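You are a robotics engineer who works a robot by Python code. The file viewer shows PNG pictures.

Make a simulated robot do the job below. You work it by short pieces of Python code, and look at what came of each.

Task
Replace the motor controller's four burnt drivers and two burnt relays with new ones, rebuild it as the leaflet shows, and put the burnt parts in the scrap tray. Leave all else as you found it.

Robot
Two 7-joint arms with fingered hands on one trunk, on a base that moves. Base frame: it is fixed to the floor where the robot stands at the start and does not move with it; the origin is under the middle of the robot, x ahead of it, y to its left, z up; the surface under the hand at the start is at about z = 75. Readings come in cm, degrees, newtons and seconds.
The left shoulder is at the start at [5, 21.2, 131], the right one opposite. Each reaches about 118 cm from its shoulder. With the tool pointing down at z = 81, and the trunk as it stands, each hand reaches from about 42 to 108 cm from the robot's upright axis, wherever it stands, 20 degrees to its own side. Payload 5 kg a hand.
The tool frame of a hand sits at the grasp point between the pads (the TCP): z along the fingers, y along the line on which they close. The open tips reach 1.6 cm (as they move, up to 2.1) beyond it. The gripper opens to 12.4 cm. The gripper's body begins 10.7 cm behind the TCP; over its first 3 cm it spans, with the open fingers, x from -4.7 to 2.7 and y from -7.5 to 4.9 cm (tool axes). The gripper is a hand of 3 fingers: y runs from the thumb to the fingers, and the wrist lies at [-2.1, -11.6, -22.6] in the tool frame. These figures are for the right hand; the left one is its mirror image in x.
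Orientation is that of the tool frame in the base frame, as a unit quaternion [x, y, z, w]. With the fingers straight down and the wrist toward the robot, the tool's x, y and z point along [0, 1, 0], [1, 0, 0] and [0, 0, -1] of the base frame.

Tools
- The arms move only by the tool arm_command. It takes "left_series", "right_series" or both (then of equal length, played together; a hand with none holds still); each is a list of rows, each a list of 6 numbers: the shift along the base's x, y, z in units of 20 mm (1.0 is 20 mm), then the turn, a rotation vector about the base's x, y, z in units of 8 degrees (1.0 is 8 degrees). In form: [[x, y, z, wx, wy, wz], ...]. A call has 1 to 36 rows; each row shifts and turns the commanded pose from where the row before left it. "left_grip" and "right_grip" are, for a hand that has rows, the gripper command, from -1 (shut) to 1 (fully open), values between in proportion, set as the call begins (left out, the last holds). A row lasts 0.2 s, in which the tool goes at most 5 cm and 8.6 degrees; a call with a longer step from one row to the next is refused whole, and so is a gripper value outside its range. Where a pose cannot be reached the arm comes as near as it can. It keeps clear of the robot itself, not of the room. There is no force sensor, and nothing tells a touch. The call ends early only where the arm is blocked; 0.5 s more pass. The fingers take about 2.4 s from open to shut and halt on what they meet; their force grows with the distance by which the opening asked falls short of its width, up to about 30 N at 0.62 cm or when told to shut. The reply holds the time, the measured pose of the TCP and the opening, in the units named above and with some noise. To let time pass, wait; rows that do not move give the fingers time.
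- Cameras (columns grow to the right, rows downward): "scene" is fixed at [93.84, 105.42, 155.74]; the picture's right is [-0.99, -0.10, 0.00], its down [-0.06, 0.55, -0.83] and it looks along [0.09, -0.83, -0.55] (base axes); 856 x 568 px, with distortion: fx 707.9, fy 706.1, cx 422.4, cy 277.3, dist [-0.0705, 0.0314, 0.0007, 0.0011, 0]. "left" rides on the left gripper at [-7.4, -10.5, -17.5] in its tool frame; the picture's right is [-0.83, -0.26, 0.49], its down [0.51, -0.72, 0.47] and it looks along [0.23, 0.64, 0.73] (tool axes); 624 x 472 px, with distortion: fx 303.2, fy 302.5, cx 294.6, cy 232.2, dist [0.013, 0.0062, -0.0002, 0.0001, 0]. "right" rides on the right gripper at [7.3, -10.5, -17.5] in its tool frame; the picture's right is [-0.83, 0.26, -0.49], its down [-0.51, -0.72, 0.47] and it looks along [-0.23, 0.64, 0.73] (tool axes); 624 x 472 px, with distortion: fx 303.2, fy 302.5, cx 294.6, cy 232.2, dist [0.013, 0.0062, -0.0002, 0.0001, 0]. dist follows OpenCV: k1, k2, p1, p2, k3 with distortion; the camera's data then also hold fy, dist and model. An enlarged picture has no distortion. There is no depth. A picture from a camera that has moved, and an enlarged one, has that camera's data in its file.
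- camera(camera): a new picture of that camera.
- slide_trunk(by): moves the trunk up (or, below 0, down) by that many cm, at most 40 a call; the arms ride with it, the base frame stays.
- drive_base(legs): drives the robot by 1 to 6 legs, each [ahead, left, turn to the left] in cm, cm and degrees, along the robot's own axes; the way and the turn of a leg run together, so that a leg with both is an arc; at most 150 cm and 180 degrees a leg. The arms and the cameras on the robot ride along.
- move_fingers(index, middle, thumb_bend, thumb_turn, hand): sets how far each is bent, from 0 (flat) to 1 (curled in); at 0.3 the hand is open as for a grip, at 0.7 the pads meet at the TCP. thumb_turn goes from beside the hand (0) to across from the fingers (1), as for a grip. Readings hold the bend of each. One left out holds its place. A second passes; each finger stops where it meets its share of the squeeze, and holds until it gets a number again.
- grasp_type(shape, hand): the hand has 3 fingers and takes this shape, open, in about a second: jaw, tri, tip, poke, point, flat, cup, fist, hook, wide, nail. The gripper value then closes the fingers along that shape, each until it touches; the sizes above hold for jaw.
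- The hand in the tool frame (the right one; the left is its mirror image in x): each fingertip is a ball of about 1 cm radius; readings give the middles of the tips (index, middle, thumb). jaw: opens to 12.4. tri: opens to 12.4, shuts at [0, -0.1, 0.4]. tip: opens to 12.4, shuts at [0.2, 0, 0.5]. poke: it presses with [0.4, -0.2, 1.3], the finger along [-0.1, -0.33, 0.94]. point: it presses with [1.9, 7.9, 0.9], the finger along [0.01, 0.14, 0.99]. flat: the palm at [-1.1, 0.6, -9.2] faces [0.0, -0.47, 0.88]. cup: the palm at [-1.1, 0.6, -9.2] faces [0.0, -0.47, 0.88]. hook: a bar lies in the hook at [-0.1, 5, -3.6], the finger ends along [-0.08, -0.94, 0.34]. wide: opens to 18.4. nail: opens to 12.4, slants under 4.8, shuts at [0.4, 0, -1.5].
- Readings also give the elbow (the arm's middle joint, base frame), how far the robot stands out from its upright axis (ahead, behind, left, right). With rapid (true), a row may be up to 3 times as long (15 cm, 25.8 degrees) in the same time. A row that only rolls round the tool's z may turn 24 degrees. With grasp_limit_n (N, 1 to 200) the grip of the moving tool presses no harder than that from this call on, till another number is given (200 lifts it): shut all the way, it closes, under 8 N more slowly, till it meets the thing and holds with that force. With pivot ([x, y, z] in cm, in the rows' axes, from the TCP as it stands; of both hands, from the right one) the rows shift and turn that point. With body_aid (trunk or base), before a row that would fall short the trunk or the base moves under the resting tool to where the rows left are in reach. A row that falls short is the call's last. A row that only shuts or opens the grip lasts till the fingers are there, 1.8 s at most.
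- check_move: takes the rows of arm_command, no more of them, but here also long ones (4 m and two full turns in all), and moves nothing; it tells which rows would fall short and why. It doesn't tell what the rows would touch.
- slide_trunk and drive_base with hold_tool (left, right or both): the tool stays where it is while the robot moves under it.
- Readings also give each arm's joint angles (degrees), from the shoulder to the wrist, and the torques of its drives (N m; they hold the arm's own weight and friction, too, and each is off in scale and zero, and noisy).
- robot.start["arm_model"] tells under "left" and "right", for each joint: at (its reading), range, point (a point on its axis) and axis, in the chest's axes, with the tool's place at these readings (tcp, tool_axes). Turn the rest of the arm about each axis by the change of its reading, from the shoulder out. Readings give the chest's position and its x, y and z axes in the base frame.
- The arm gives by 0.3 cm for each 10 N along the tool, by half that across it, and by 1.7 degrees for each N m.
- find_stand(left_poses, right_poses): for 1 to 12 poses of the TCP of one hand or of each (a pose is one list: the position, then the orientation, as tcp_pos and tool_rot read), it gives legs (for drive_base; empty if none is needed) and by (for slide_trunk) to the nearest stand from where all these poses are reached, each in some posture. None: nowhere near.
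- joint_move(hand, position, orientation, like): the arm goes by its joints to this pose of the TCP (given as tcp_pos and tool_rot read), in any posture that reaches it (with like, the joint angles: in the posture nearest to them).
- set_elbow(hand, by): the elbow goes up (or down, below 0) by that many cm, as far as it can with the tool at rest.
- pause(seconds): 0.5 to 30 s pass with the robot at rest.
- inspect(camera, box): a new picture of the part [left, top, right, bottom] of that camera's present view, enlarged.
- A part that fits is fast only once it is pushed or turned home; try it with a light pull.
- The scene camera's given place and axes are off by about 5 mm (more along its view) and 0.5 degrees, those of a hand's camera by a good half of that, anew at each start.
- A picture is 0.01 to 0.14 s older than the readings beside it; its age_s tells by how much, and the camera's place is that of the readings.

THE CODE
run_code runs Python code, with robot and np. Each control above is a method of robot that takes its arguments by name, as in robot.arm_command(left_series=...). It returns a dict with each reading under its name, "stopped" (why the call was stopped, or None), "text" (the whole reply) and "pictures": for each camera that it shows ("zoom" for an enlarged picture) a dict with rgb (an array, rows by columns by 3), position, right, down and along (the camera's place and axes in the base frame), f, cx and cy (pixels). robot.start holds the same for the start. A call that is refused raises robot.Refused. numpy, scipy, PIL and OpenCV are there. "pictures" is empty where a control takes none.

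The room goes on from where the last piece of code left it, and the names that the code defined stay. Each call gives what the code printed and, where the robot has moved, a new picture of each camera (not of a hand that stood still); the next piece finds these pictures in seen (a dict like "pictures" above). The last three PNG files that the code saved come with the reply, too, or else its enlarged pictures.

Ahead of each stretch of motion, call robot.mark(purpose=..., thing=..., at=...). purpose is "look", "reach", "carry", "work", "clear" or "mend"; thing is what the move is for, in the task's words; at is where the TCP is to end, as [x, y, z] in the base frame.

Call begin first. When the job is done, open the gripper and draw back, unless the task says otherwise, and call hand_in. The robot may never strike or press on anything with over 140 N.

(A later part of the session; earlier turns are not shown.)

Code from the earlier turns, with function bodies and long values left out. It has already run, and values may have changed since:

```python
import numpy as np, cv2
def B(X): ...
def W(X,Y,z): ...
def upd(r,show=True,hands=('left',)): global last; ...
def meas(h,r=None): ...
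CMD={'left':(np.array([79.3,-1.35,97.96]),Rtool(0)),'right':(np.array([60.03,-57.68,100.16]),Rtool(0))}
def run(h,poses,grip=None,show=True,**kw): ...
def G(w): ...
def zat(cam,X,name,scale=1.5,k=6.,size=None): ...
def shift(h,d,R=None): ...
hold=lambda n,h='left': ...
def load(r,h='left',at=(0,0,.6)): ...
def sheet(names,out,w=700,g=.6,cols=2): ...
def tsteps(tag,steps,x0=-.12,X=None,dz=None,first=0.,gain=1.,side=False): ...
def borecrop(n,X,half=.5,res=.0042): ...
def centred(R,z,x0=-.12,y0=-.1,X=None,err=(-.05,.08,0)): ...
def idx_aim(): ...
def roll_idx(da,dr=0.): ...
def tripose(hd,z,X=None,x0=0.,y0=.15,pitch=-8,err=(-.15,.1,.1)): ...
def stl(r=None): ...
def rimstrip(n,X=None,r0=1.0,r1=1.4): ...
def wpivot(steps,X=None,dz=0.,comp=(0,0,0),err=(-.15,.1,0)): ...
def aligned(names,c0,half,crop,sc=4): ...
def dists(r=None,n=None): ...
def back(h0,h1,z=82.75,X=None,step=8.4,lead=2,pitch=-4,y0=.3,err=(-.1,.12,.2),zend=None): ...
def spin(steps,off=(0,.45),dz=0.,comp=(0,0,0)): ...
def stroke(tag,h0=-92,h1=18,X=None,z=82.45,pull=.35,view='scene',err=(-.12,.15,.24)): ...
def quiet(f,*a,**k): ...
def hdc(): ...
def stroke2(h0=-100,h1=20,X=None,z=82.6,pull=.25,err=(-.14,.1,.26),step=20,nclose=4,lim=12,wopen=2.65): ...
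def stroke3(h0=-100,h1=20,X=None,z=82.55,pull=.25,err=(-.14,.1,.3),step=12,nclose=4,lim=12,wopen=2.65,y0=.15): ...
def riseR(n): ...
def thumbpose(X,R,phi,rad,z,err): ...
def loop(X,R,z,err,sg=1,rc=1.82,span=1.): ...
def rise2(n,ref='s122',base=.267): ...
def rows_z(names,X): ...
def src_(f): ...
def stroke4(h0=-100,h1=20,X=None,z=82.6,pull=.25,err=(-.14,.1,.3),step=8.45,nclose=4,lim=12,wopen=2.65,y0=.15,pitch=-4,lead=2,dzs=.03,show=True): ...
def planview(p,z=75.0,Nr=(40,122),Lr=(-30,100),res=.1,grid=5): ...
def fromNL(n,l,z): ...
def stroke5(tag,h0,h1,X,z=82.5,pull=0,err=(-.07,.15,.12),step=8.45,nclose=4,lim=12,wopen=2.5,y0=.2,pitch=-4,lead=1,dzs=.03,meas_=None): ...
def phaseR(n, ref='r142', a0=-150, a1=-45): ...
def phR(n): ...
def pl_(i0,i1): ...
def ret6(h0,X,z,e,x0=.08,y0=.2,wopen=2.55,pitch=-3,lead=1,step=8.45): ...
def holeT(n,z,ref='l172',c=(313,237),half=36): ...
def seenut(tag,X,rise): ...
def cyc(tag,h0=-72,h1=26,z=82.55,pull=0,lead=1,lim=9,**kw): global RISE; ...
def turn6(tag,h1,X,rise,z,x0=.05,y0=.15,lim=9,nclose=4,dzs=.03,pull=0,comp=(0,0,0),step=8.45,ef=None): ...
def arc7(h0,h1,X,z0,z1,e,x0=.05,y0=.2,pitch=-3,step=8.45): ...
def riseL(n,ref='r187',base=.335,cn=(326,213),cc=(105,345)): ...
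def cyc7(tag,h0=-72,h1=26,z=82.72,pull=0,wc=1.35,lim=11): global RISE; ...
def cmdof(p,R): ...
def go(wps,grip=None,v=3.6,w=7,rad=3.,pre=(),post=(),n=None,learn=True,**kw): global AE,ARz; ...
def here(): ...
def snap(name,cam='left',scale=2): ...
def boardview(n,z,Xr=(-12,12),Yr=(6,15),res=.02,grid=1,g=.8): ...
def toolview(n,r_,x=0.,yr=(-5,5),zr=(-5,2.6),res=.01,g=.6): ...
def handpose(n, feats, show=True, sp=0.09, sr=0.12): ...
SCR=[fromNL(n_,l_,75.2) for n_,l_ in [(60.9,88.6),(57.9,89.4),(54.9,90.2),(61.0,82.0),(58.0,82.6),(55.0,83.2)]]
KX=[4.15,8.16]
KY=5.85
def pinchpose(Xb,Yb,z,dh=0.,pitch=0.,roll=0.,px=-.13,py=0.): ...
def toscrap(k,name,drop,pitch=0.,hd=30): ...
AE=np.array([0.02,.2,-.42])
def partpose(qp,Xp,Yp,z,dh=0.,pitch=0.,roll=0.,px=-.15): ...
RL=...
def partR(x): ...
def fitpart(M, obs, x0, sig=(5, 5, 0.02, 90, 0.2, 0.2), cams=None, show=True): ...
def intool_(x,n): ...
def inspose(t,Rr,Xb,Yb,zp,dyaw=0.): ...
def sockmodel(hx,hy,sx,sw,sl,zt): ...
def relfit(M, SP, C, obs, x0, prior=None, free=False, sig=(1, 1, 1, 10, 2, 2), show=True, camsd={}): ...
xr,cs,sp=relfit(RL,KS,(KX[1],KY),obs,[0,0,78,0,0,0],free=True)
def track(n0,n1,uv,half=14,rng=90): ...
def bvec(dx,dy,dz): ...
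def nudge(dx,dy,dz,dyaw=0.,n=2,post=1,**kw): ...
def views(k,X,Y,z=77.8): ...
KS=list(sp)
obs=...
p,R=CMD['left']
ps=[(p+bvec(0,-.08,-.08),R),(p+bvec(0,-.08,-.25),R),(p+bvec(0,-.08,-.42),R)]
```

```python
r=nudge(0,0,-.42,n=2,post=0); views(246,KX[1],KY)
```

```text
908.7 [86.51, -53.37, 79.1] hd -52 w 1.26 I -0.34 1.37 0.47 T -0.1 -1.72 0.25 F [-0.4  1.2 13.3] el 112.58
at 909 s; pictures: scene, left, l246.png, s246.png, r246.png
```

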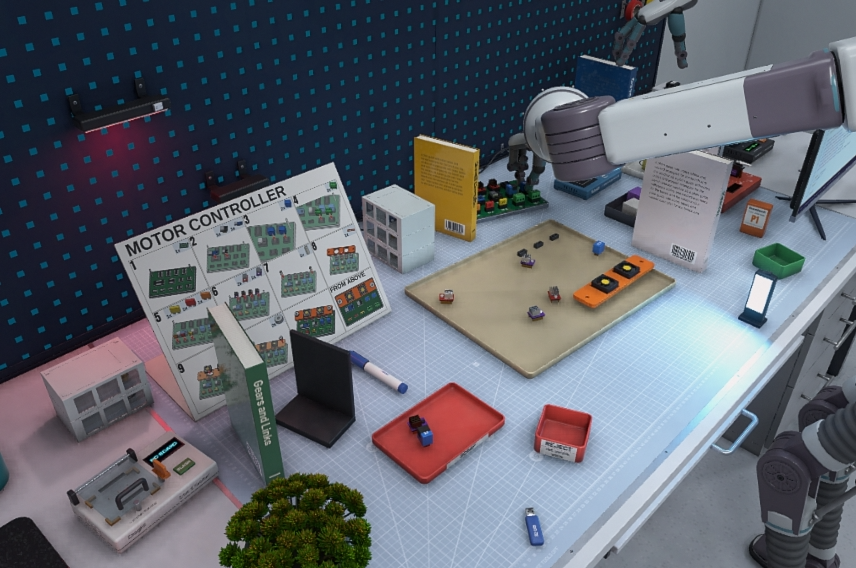

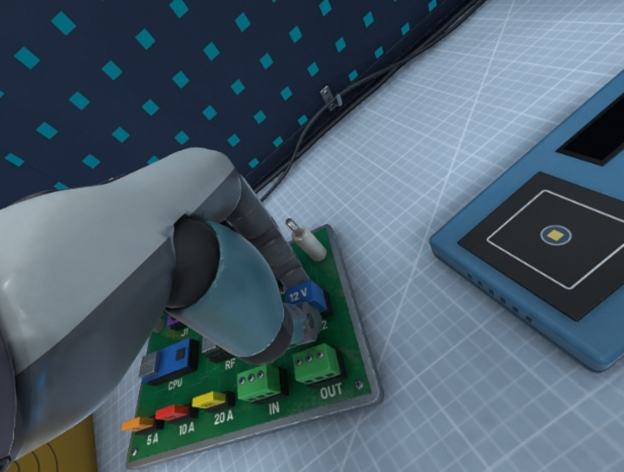

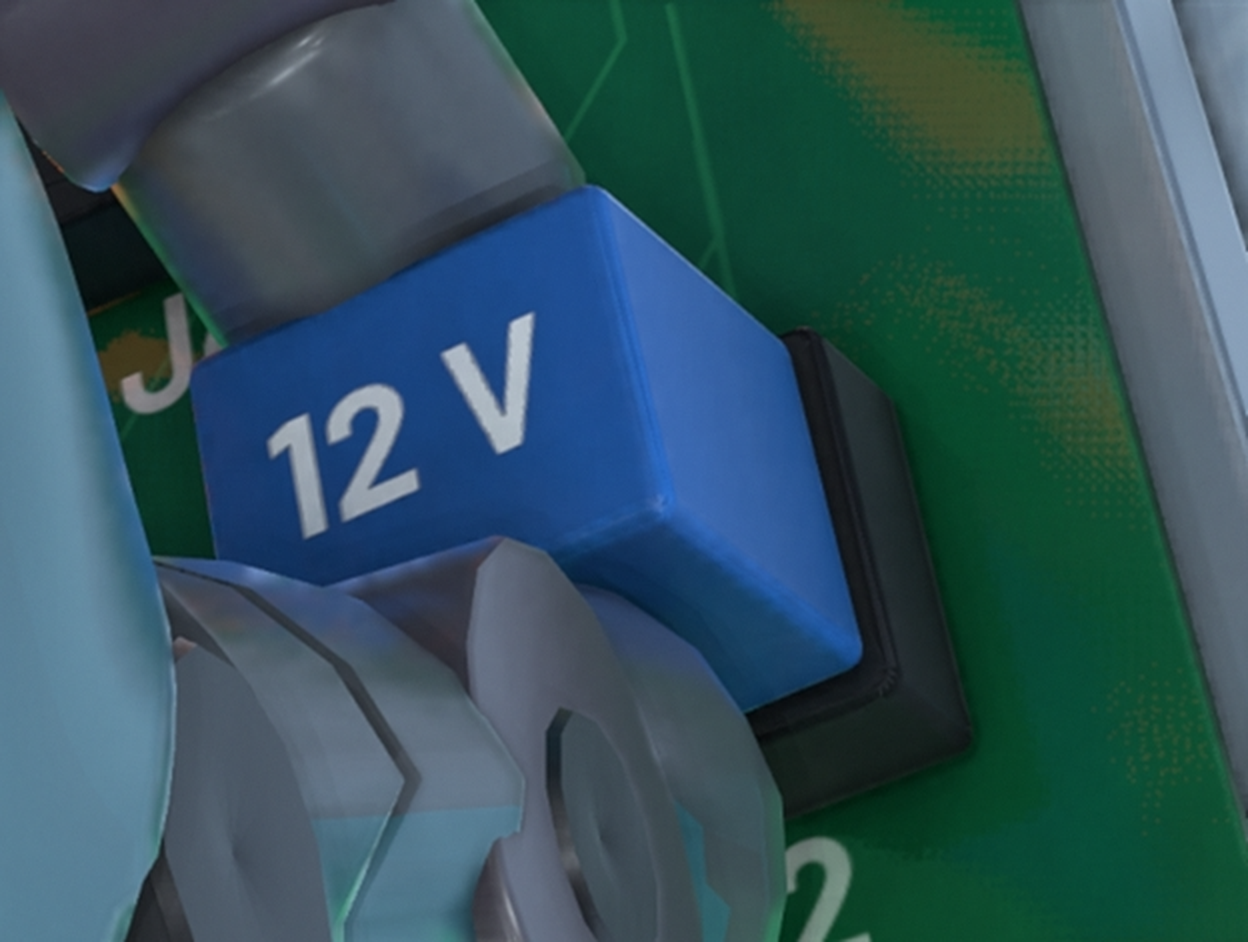

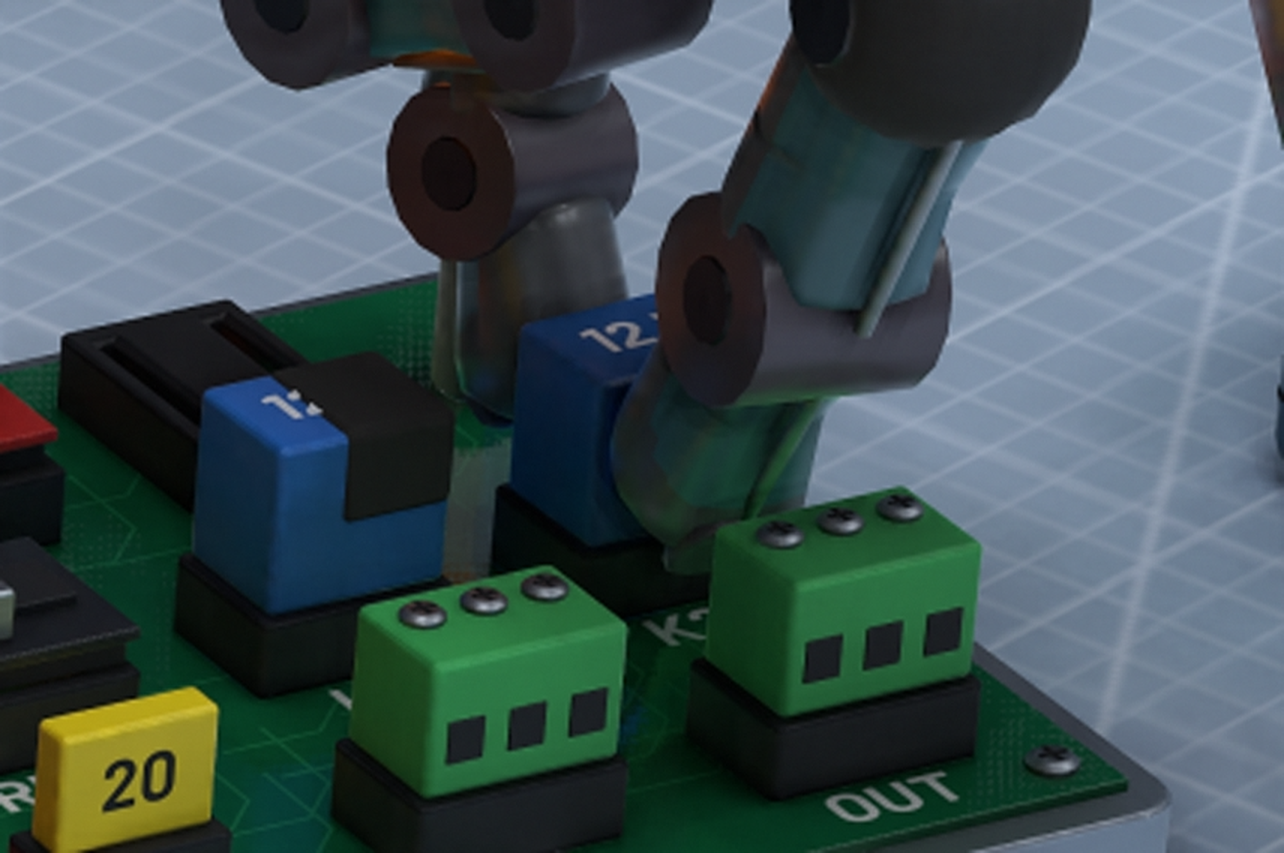

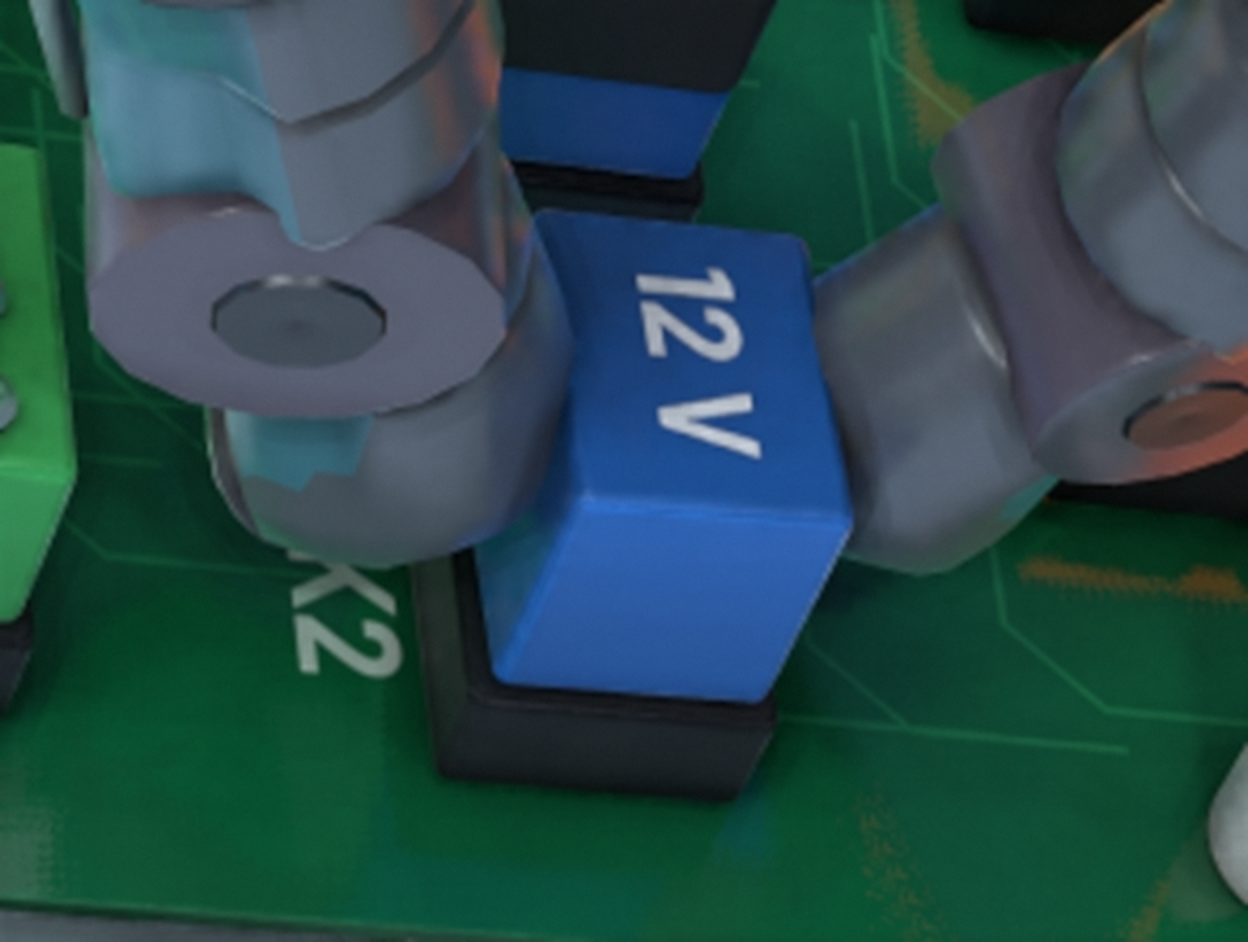

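```python
obs={'l246':{'tBR':(596,183),'tFR':(663,505),'tBL':(191,364),'bBR':(786,340),'bFR':(865,664),'StBR':(812,324),'StFR':(894,686),'SbFR':(975,744),'SbBR':(892,396)},
's246':{'tBL':(520,324),'bBL':(510,484),'bFL':(590,548),'StBL':(497,486),'StFL':(585,555)},
'r246':{'tBR':(852,521),'tBL':(806,238),'tFR':(587,495),'bFR':(495,681),'bBR':(765,704),'StFR':(472,695),'StBR':(776,720),'SbFR':(437,775),'SbBR':(736,801)}}
xr,cs,_=relfit(RL,KS,(KX[1],KY),obs,[0,0,76.4,0,0,0])
obs={'s246':{'tBL':(204,388),'tFL':(279,452),'bBL':(193,552),'bFL':(271,615),'bFR':(445,577),'StBL':(179,555),'StFL':(263,623),'SbFL':(261,697),'SbBL':(176,630)}}
xr,cs,_=relfit(RL,KS,(KX[0],KY),obs,[0,0,76.4,0,0,0],sig=(.01,.01,1,.1,.1,.1))
obs={'s246':{'tBL':(520,324),'bBL':(510,484),'bFL':(590,548),'StBL':(497,486),'StFL':(585,555)}}
xr,cs,_=relfit(RL,KS,(KX[1],KY),obs,[0,0,76.4,0,0,0],sig=(.01,.01,1,.1,.1,.1))
```

```text
part rel socket [ 0.01  0.02 76.38  0.59  0.27 -0.81] +- [0.02 0.02 0.02 0.46 0.41 0.43]
  cams [[-0.25, 0.07, 0.16, 0.03], [-0.04, 0.05, -0.03, 0.02], [-0.2, -0.09, 0.17, -0.09]] sock [ 1.15  0.92  0.69  0.2   0.61 77.03]
   l246 {'tBL': [0.03, -0.01], 'bFR': [-0.01, -0.03]}
   s246 {'bFL': [-0.01, -0.03]}
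   r246 {'tBL': [-0.01, 0.04], 'bFR': [0.04, -0.02]}
  part rel socket [ 0.   -0.   76.39 -0.01 -0.01 -0.02] +- [0.01 0.01 0.02 0.1  0.1  0.1 ]
  cams [[-0.05, 0.1, 0.01, -0.4]] sock [ 1.15  0.92  0.69  0.2   0.61 77.03]
   s246 {'tBL': [0.03, 0.04], 'tFL': [0.03, -0.01], 'bFR': [-0.09, -0.01], 'StFL': [0.03, 0.02]}
  part rel socket [-0.    0.   76.37  0.01 -0.01 -0.02] +- [0.01 0.01 0.03 0.1  0.1  0.1 ]
  cams [[-0.03, 0.05, -0.03, 0.15]] sock [ 1.15  0.92  0.69  0.2   0.61 77.03]
   s246 {'tBL': [0.05, 0.02], 'bFL': [-0.02, -0.03]}
at 909 s; pictures: none, as the robot has not moved
```

```python
r=nudge(0,0,-.15,n=1,post=0); zat('scene',W(KX[1],KY,77.8),'s247',1.5,20)
for uv in [(520,324),(615,335)]: print(np.round(track('s246','s247',uv,rng=12)[0]-uv,1))
r=nudge(0,0,.85,n=2,post=0); zat('scene',W(KX[1],KY,77.8),'s248',1.5,20)
for uv in [(520,324),(615,335),(420,612)]: print(np.round(track('s246','s248',uv,rng=12)[0]-uv,1))
```

```text
909.2 [86.51, -53.38, 79.08] hd -52 w 1.26 I -0.34 1.37 0.47 T -0.1 -1.72 0.25 F [-0.1  2.4 15.9] el 112.58
[ 1.8 -0.2]
[1.3 0.1]
910.1 [86.54, -53.38, 79.15] hd -52 w 1.24 I -0.34 1.37 0.47 T -0.1 -1.72 0.25 F [1.8 1.9 2. ] el 112.58
[ 1.8 -0.3]
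[1.6 0. ]
[ 0. -0.]
at 910 s; pictures: scene, s247.png, s248.png
```

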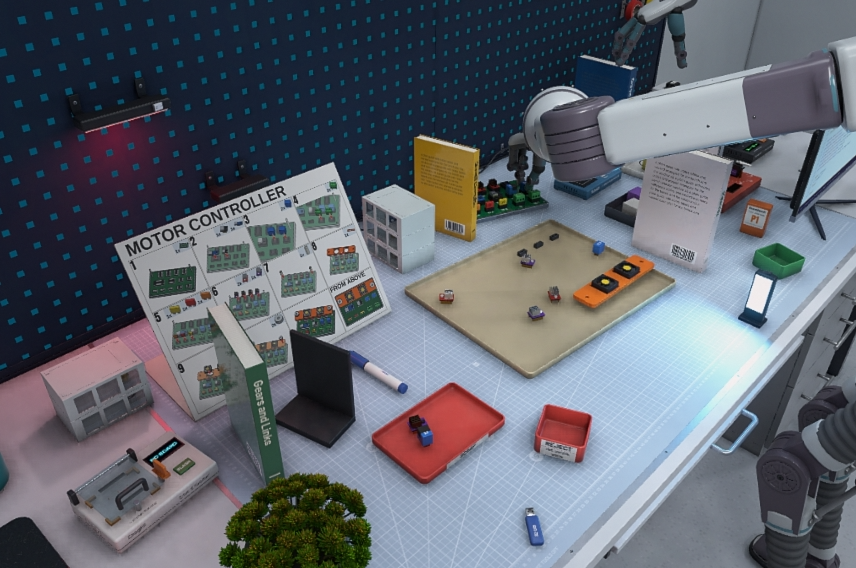

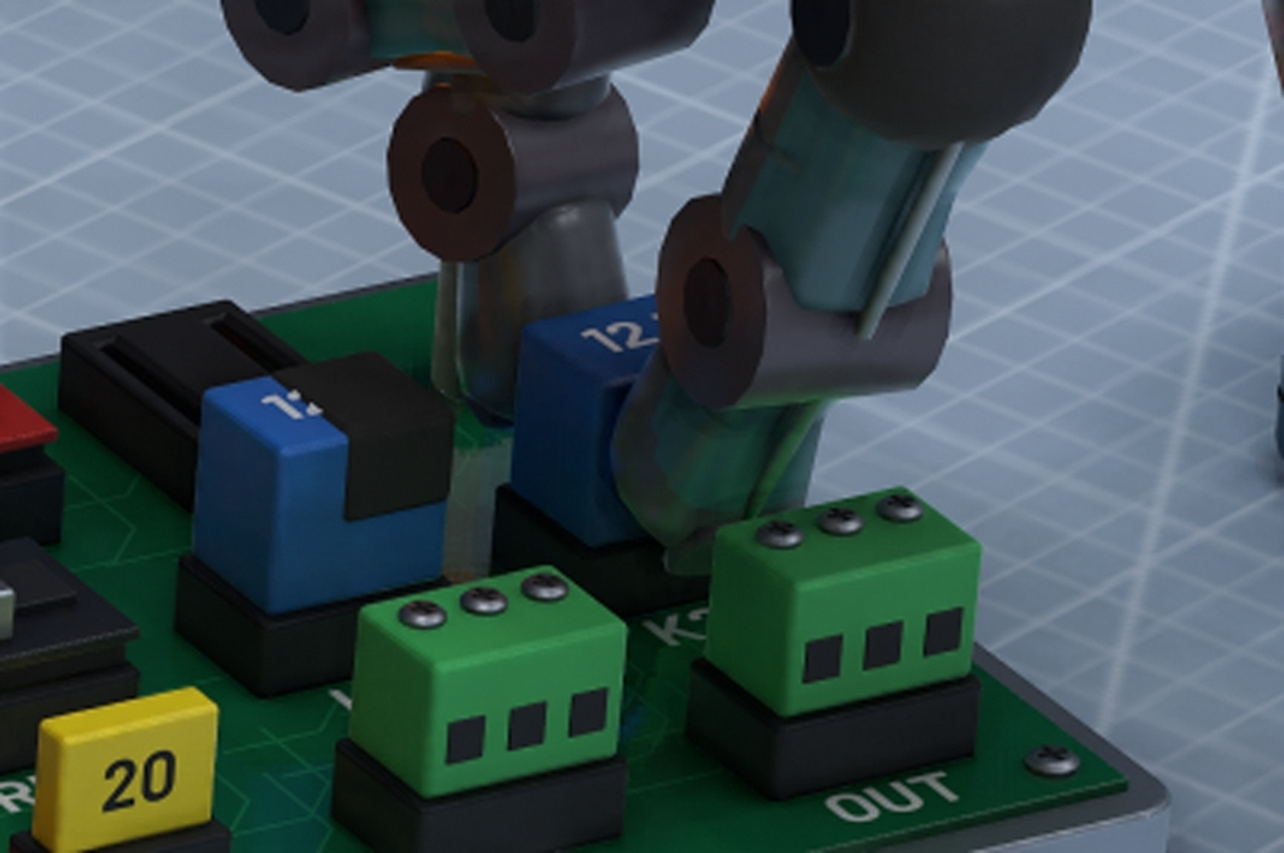

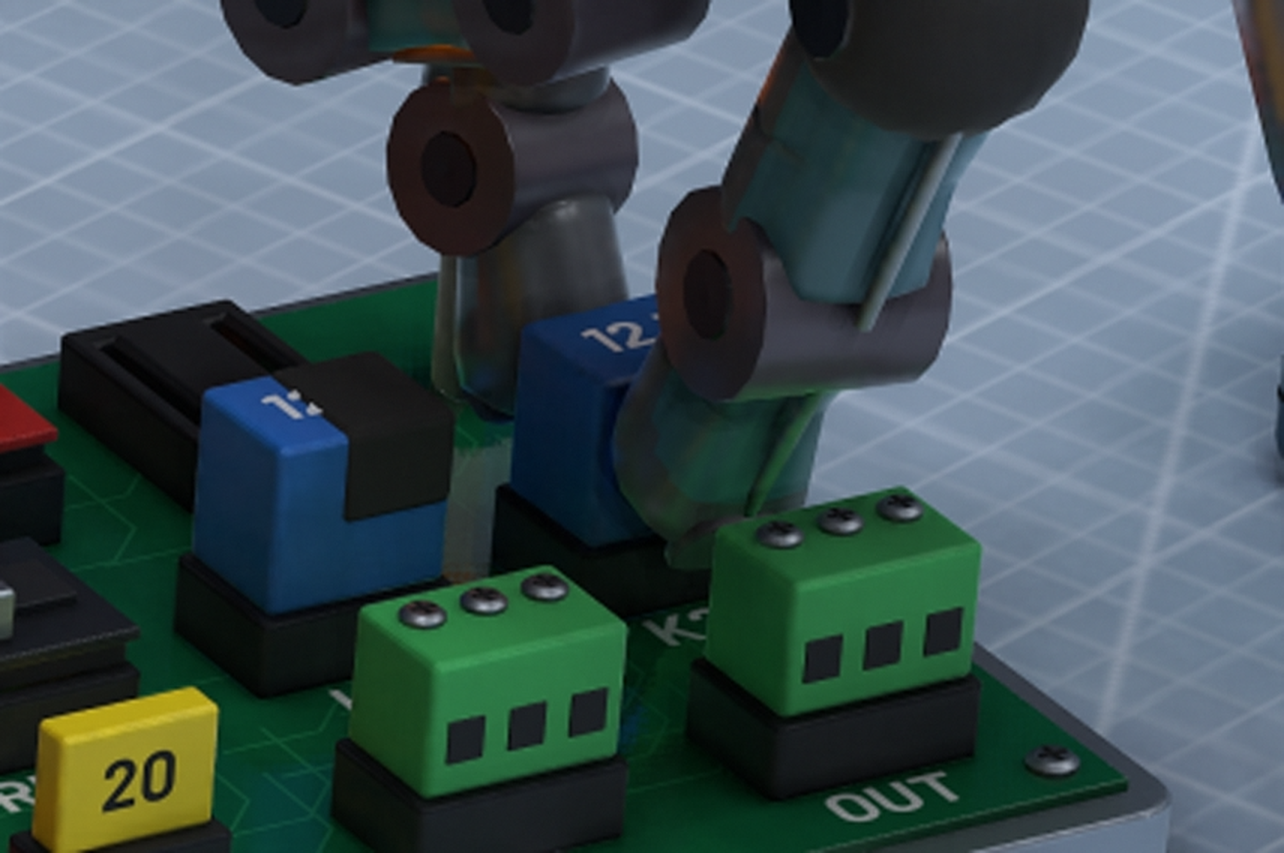

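```python
r=nudge(0,0,.27,n=1,post=0); zat('scene',W(KX[1],KY,77.8),'s249',1.5,20)
for uv in [(520,324),(615,335),(420,612)]: print(np.round(track('s246','s249',uv,rng=12)[0]-uv,1))
print(CMD['left'][0],meas('left')[0]-CMD['left'][0],AE)
```

```text
910.5 [86.5, -53.39, 79.21] hd -52 w 1.21 I -0.34 1.37 0.47 T -0.1 -1.72 0.25 F [ 2.9  0.5 -3.4] el 113.24
[ 2.  -0.2]
[1.3 0. ]
[-0. -0.]
[ 86.598 -53.561  79.818] [-0.098  0.171 -0.608] [-0.086  0.281 -0.481]
at 910 s; pictures: scene, s249.png
```

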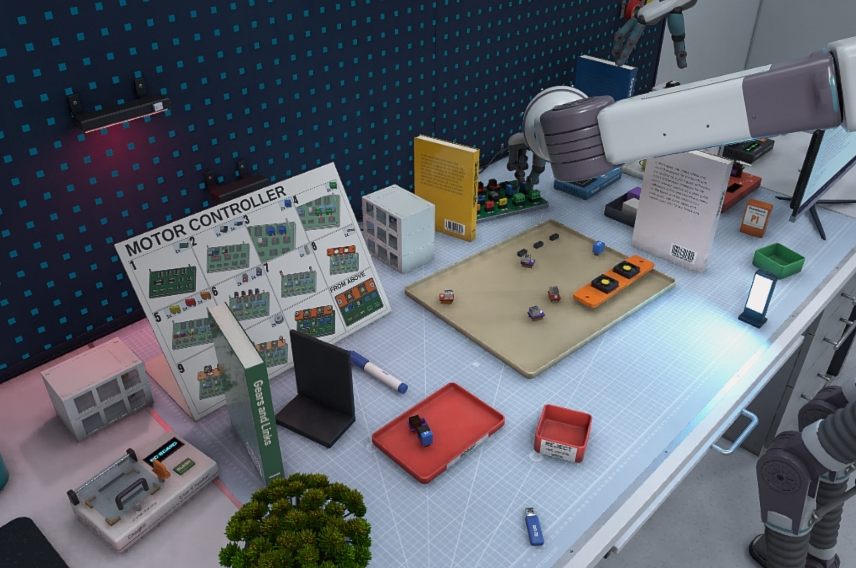

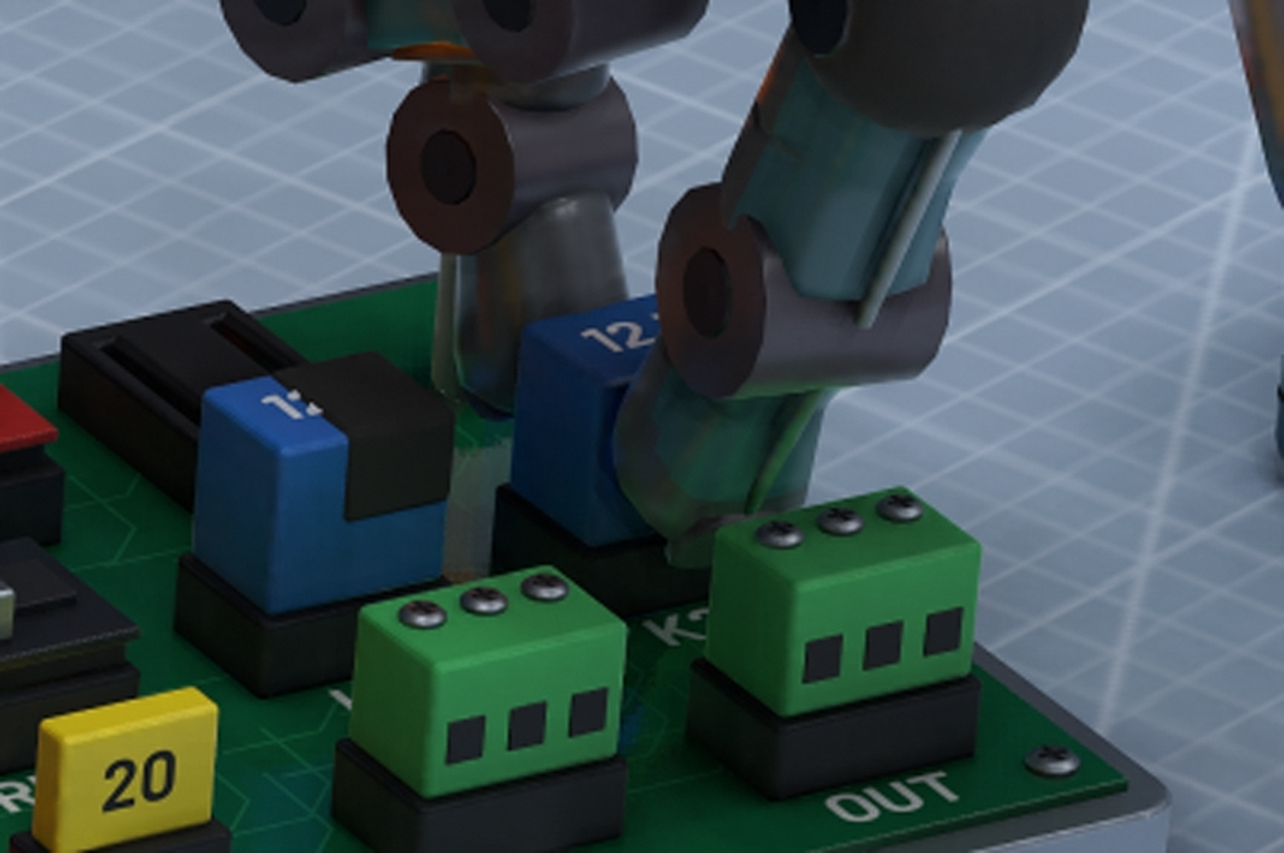

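```python
print(last['left_fingertips'])
p0,R0=here()
robot.mark(purpose='clear',thing='new relay',at=list(np.round(p0+[0,0,2.4],1)))
r=quiet(run,'left',[shift('left',[0,0,-.15])]*2,grip=G(2.3),show=False); stl()
pk,Rk=pinchpose(KX[0],KY,80.6,0,-3)
robot.mark(purpose='reach',thing='burnt relay K1',at=list(np.round(pk,1)))
p0,R0=here()
r=go([(p0+[0,0,2.9],R0),(pk+[0,0,1.5],Rk),(pk+[0,0,.6],Rk)],v=2.2,rad=.8)
zat('left',W(KX[0]+.3,KY,78.5),'l250',1.5,5); zat('scene',W(KX[0]+1,KY,78.5),'s250',1.,12); zat('right',W(KX[0],KY,78.5),'r250',1.5,10)
```

```text
[[-0.34, 1.37, 0.47], [1.21, -0.22, -7.05], [-0.1, -1.72, 0.25]]
911.3 [86.62, -53.22, 79.26] hd -52 w 1.58 I -0.26 1.5 0.5 T -0.1 -1.99 0.29 F [ 0.3  0.1 -0.5] el 113.24
rows 5 clear (np.float64(9.6), 'ybook0') row 4 q [ 89.  30. -90.  77.  45. -44.  47.]
   err [-0.14  0.32 -0.47] [-0.01  0.12  0.18]
912.9 [89.74, -51.19, 81.21] hd -59 w 2.29 I -0.23 2.05 0.55 T -0.04 -2.23 0.29 F [0.1 0.7 0.8] el 115.67
at 913 s; pictures: scene, left, l250.png, s250.png, r250.png
```

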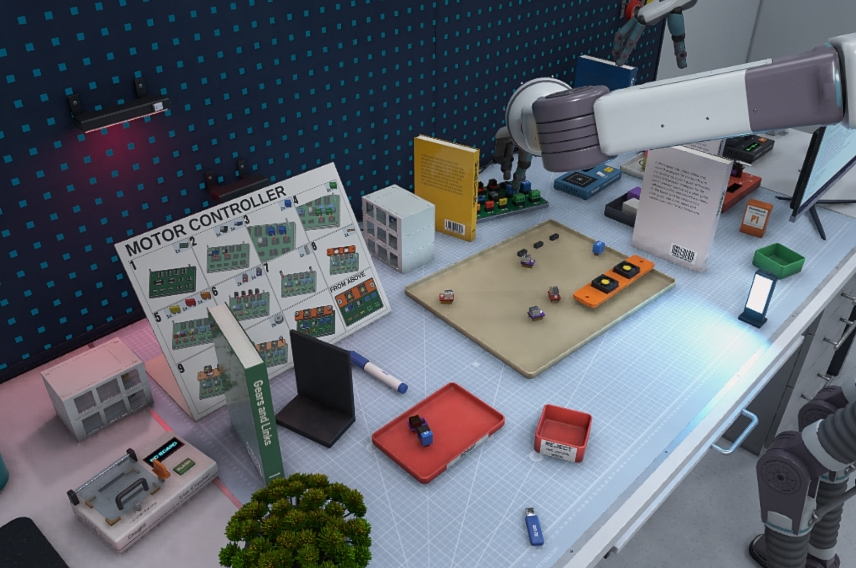

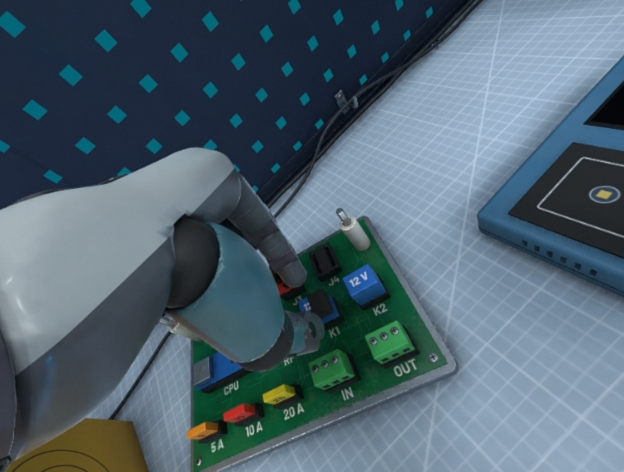

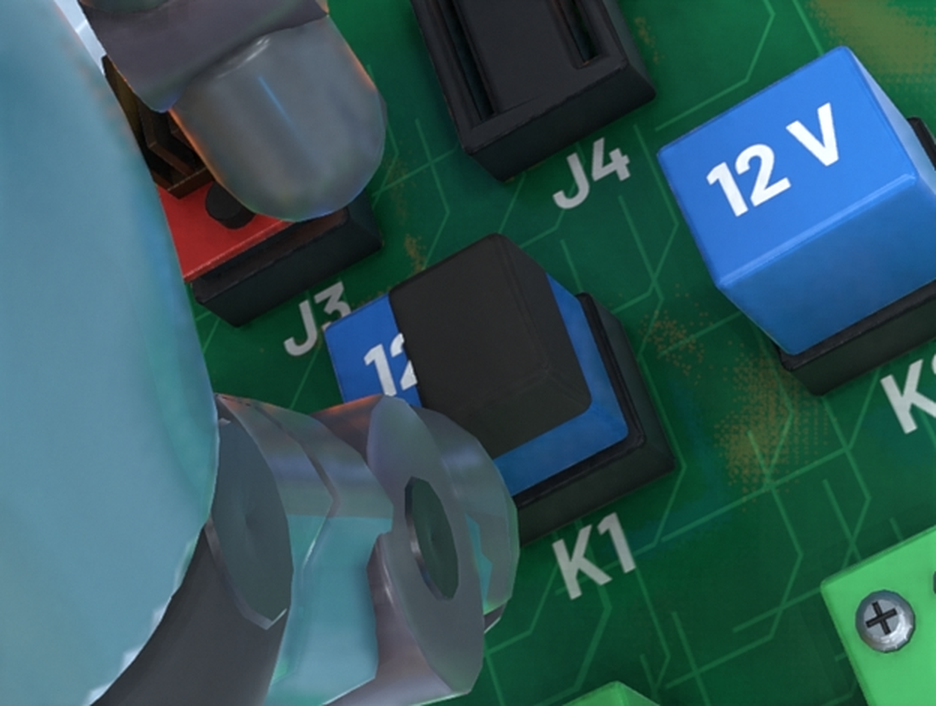

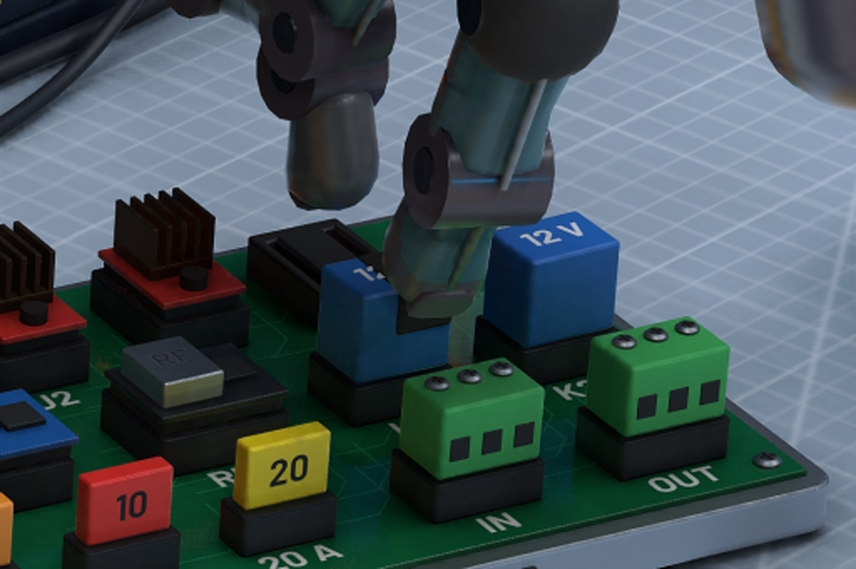

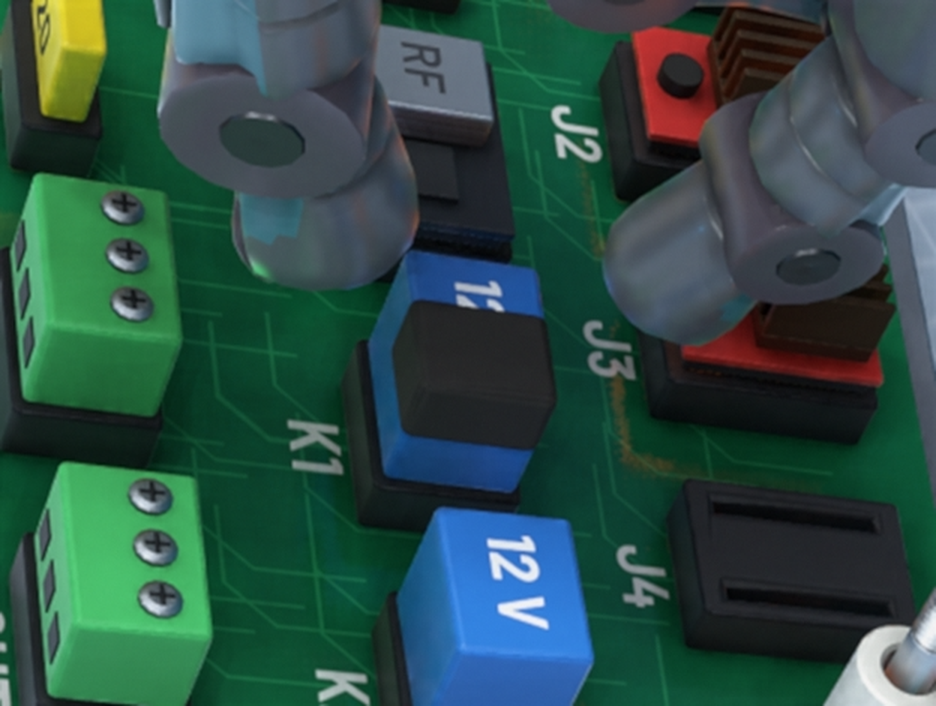

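```python
pt,Rt=handpose('l250',[((5.30,4.93,76.15),(677,468)),((7.01,4.93,76.15),(819,396)),((7.13,6.64,78.99),(657,150)),((9.19,6.64,78.99),(846,45)),((9.19,5.06,78.99),(917,178)),((6.72,9.05,76.15),(657,94)),((4.56,9.05,76.15),(501,183)),((2.96,9.05,76.15),(386,247)),((.8,9.05,76.15),(236,328))])
pk,Rk=pinchpose(KX[0],KY,79.3,0,-3); print(B(pk),B(here()[0]))
```

```text
corr [ 0.17  0.02 -0.02  0.06 -0.03  0.05] rms cm 0.022 TCP board [ 3.88  5.73 81.27]
[ 4.02   5.811 79.3  ] [ 4.038  5.766 81.207]
at 913 s; pictures: none, as the robot has not moved
```

```python
robot.mark(purpose='reach',thing='burnt relay K1',at=list(np.round(pk,1)))
p,R=CMD['left']; ps=[(p+bvec(.13,.03,-.7),R),(p+bvec(.13,.03,-1.5),R),(p+bvec(.13,.03,-1.93),R)]
r=quiet(run,'left',ps,show=False); stl()
zat('right',W(KX[0],KY,78.5),'r251',1.5,10)
assert abs(load(r)[0][2])<4
r=quiet(run,'left',hold(4),grip=-1,grasp_limit_n=22,show=False); stl()
zat('left',W(KX[0]+.3,KY,78.5),'l252',1.5,5); zat('right',W(KX[0],KY,78.5),'r252',1.5,10)
```

```text
913.8 [89.71, -51.32, 79.31] hd -59 w 2.29 I -0.23 2.05 0.55 T -0.04 -2.23 0.29 F [-0.2  0.3  0. ] el 114.53
915.6 [89.74, -51.36, 79.28] hd -59 w 1.26 I -0.34 1.37 0.47 T -0.04 -1.67 0.35 F [ 0.  -1.6  0.2] el 114.53
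at 916 s; pictures: scene, left, r251.png, l252.png, r252.png
```

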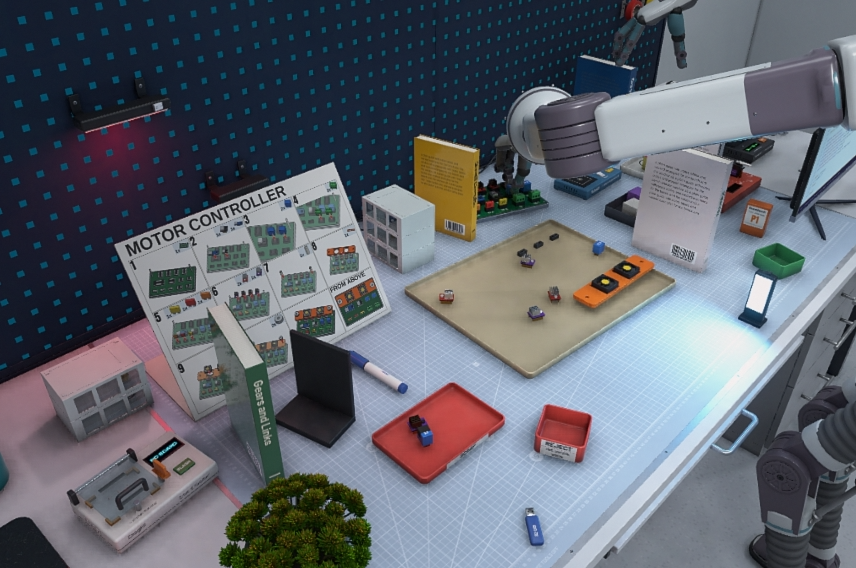

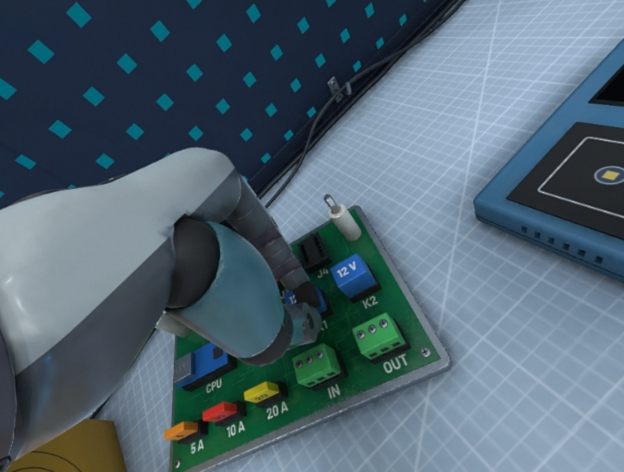

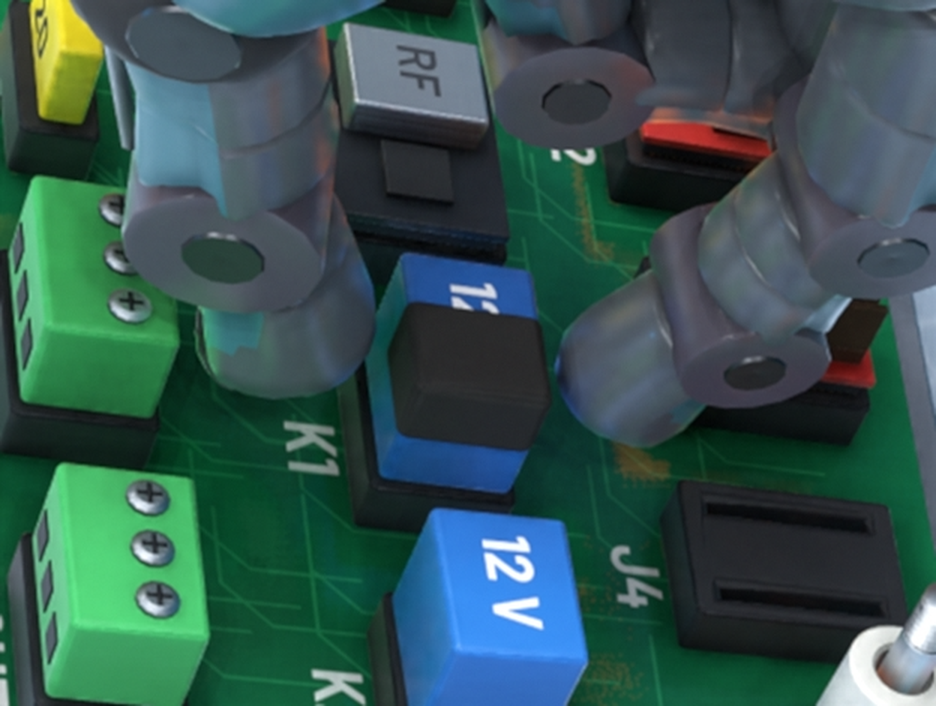

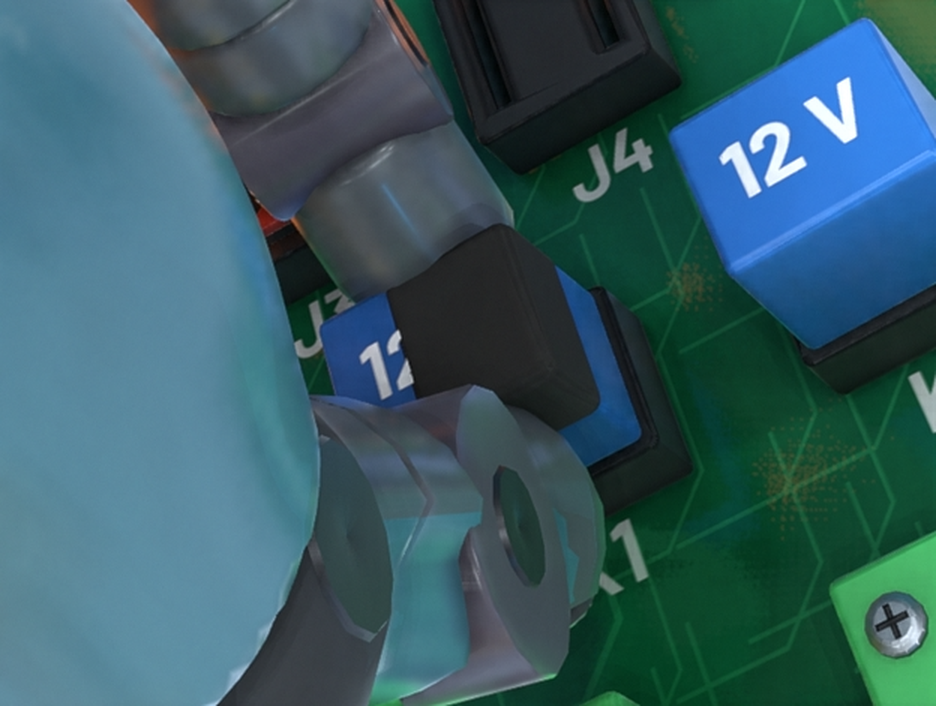

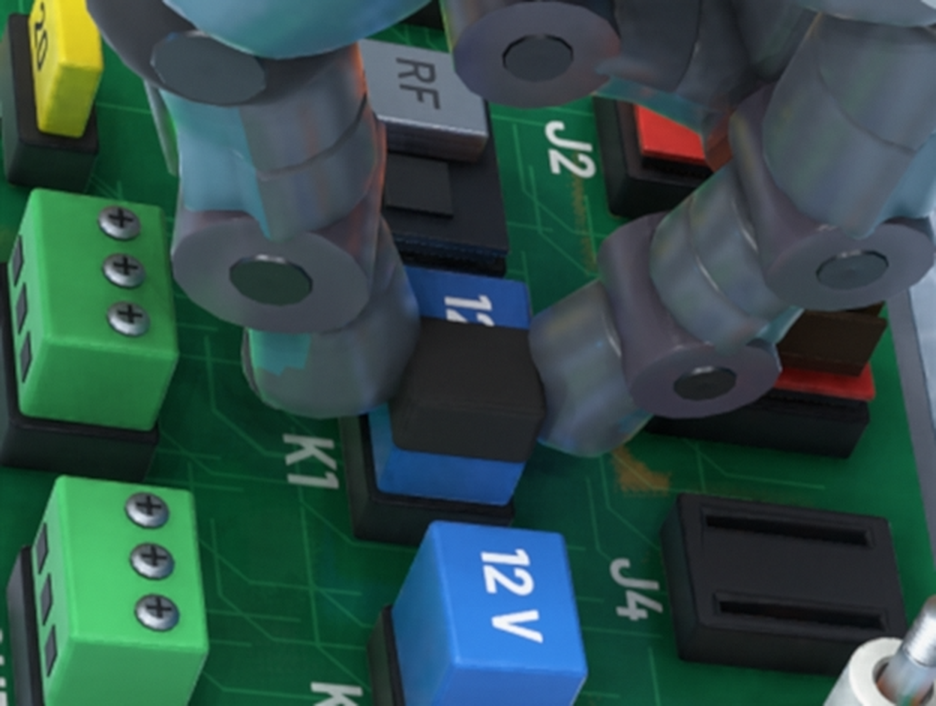

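```python
robot.mark(purpose='work',thing='burnt relay K1',at=list(np.round(here()[0]+[0,0,2],1)))
zat('scene',W(KX[0]+1,KY,78.5),'s252',1.,12)
r=quiet(run,'left',[shift('left',[0,0,d]) for d in(.3,.8,1.4,2.0)],show=False); stl()
zat('scene',W(KX[0]+1,KY,78.5),'s253',1.,12)
for uv in [(468,376),(655,334),(125,500),(765,460)]: print(np.round(track('s252','s253',uv,rng=12)[0]-uv,1))
print(SCR)
```

```text
917.0 [89.8, -51.27, 81.22] hd -59 w 1.19 I -0.34 1.37 0.47 T 0.1 -1.68 0.33 F [ 0.3 -0.8 -0.5] el 115.38
[ 0.1 -0. ]
[-0. -0.]
[-0.  0.]
[ 0.1 -0. ]
[array([103.711,  28.335,  75.2  ]), array([101.936,  30.883,  75.2  ]), array([100.162,  33.43 ,  75.2  ]), array([99.526, 23.23 , 75.2  ]), array([97.622, 25.625, 75.2  ]), array([95.719, 28.021, 75.2  ])]
at 917 s; pictures: scene, left, s252.png, s253.png
```

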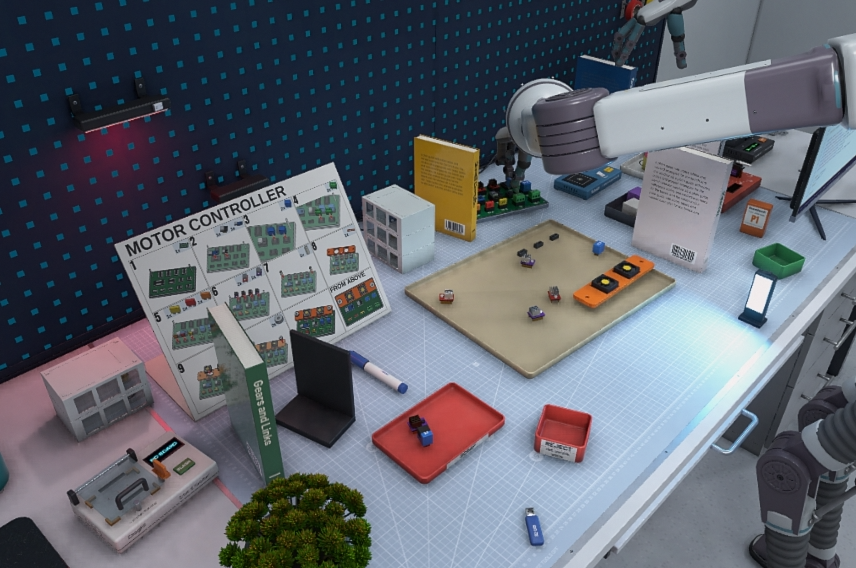

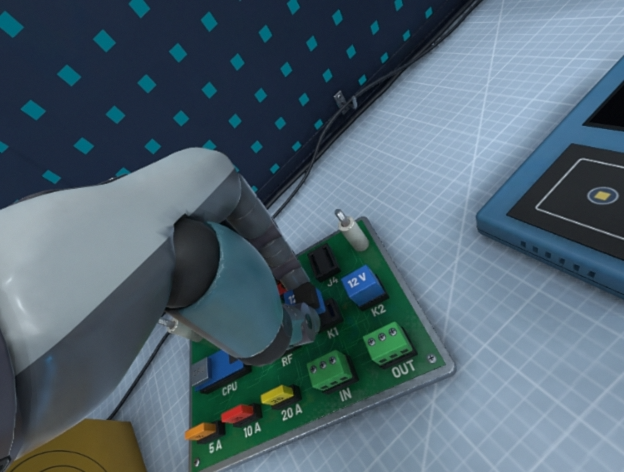

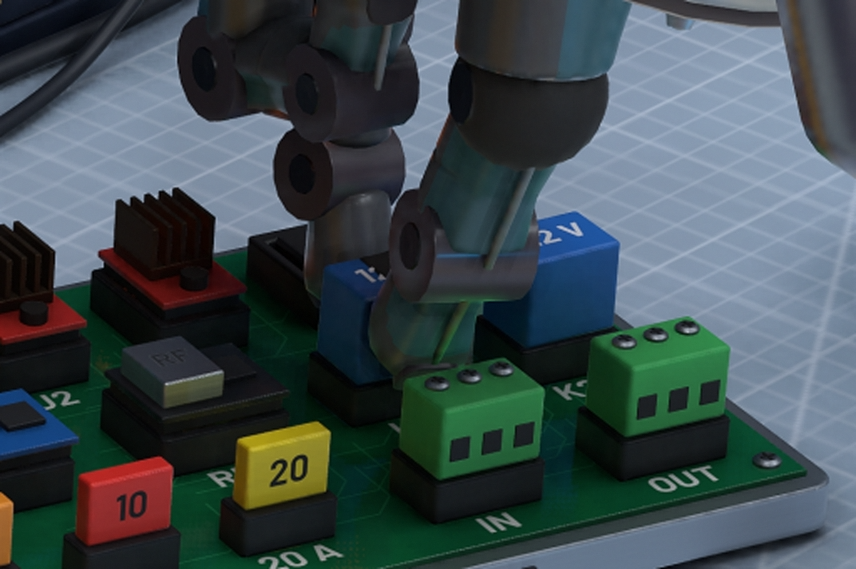

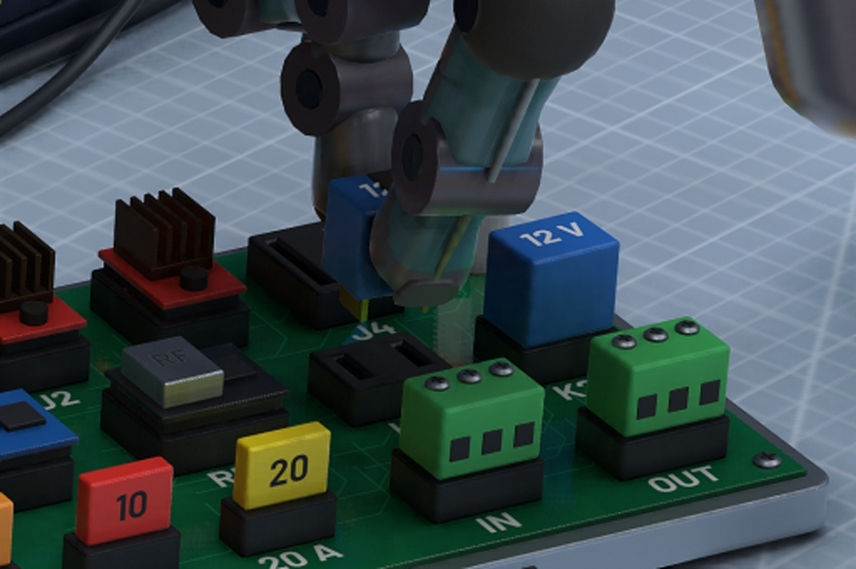

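```python
r=toscrap(2,'burnt relay K1',2.95,-3)
zat('scene',np.array([70.8,-27.7,76.5]),'s254',1.,10); zat('right',np.array([70.8,-27.7,76.5]),'r254',1.5,8)
```

```text
rows 24 clear (np.float64(6.6), 'wbook') row 5 q [ 71.  98. -98. 107.  27. -54. 120.]
   err [ 0.08  0.45 -0.4 ] [0.01 0.4  0.18]
922.3 [100.37, 33.57, 78.34] hd 30 w 1.03 I -0.34 1.37 0.47 T -0.19 -1.74 0.39 F [ 1.7 -0.8 -0.6] el 132.3
924.0 [100.36, 33.54, 78.35] hd 30 w 2.77 I -0.27 2.29 0.51 T 0.0 -2.46 0.27 F [ 1.6 -0.6 -1.1] el 132.47
at 924 s; pictures: scene, left, s_scrap2.png, s254.png, r254.png
```

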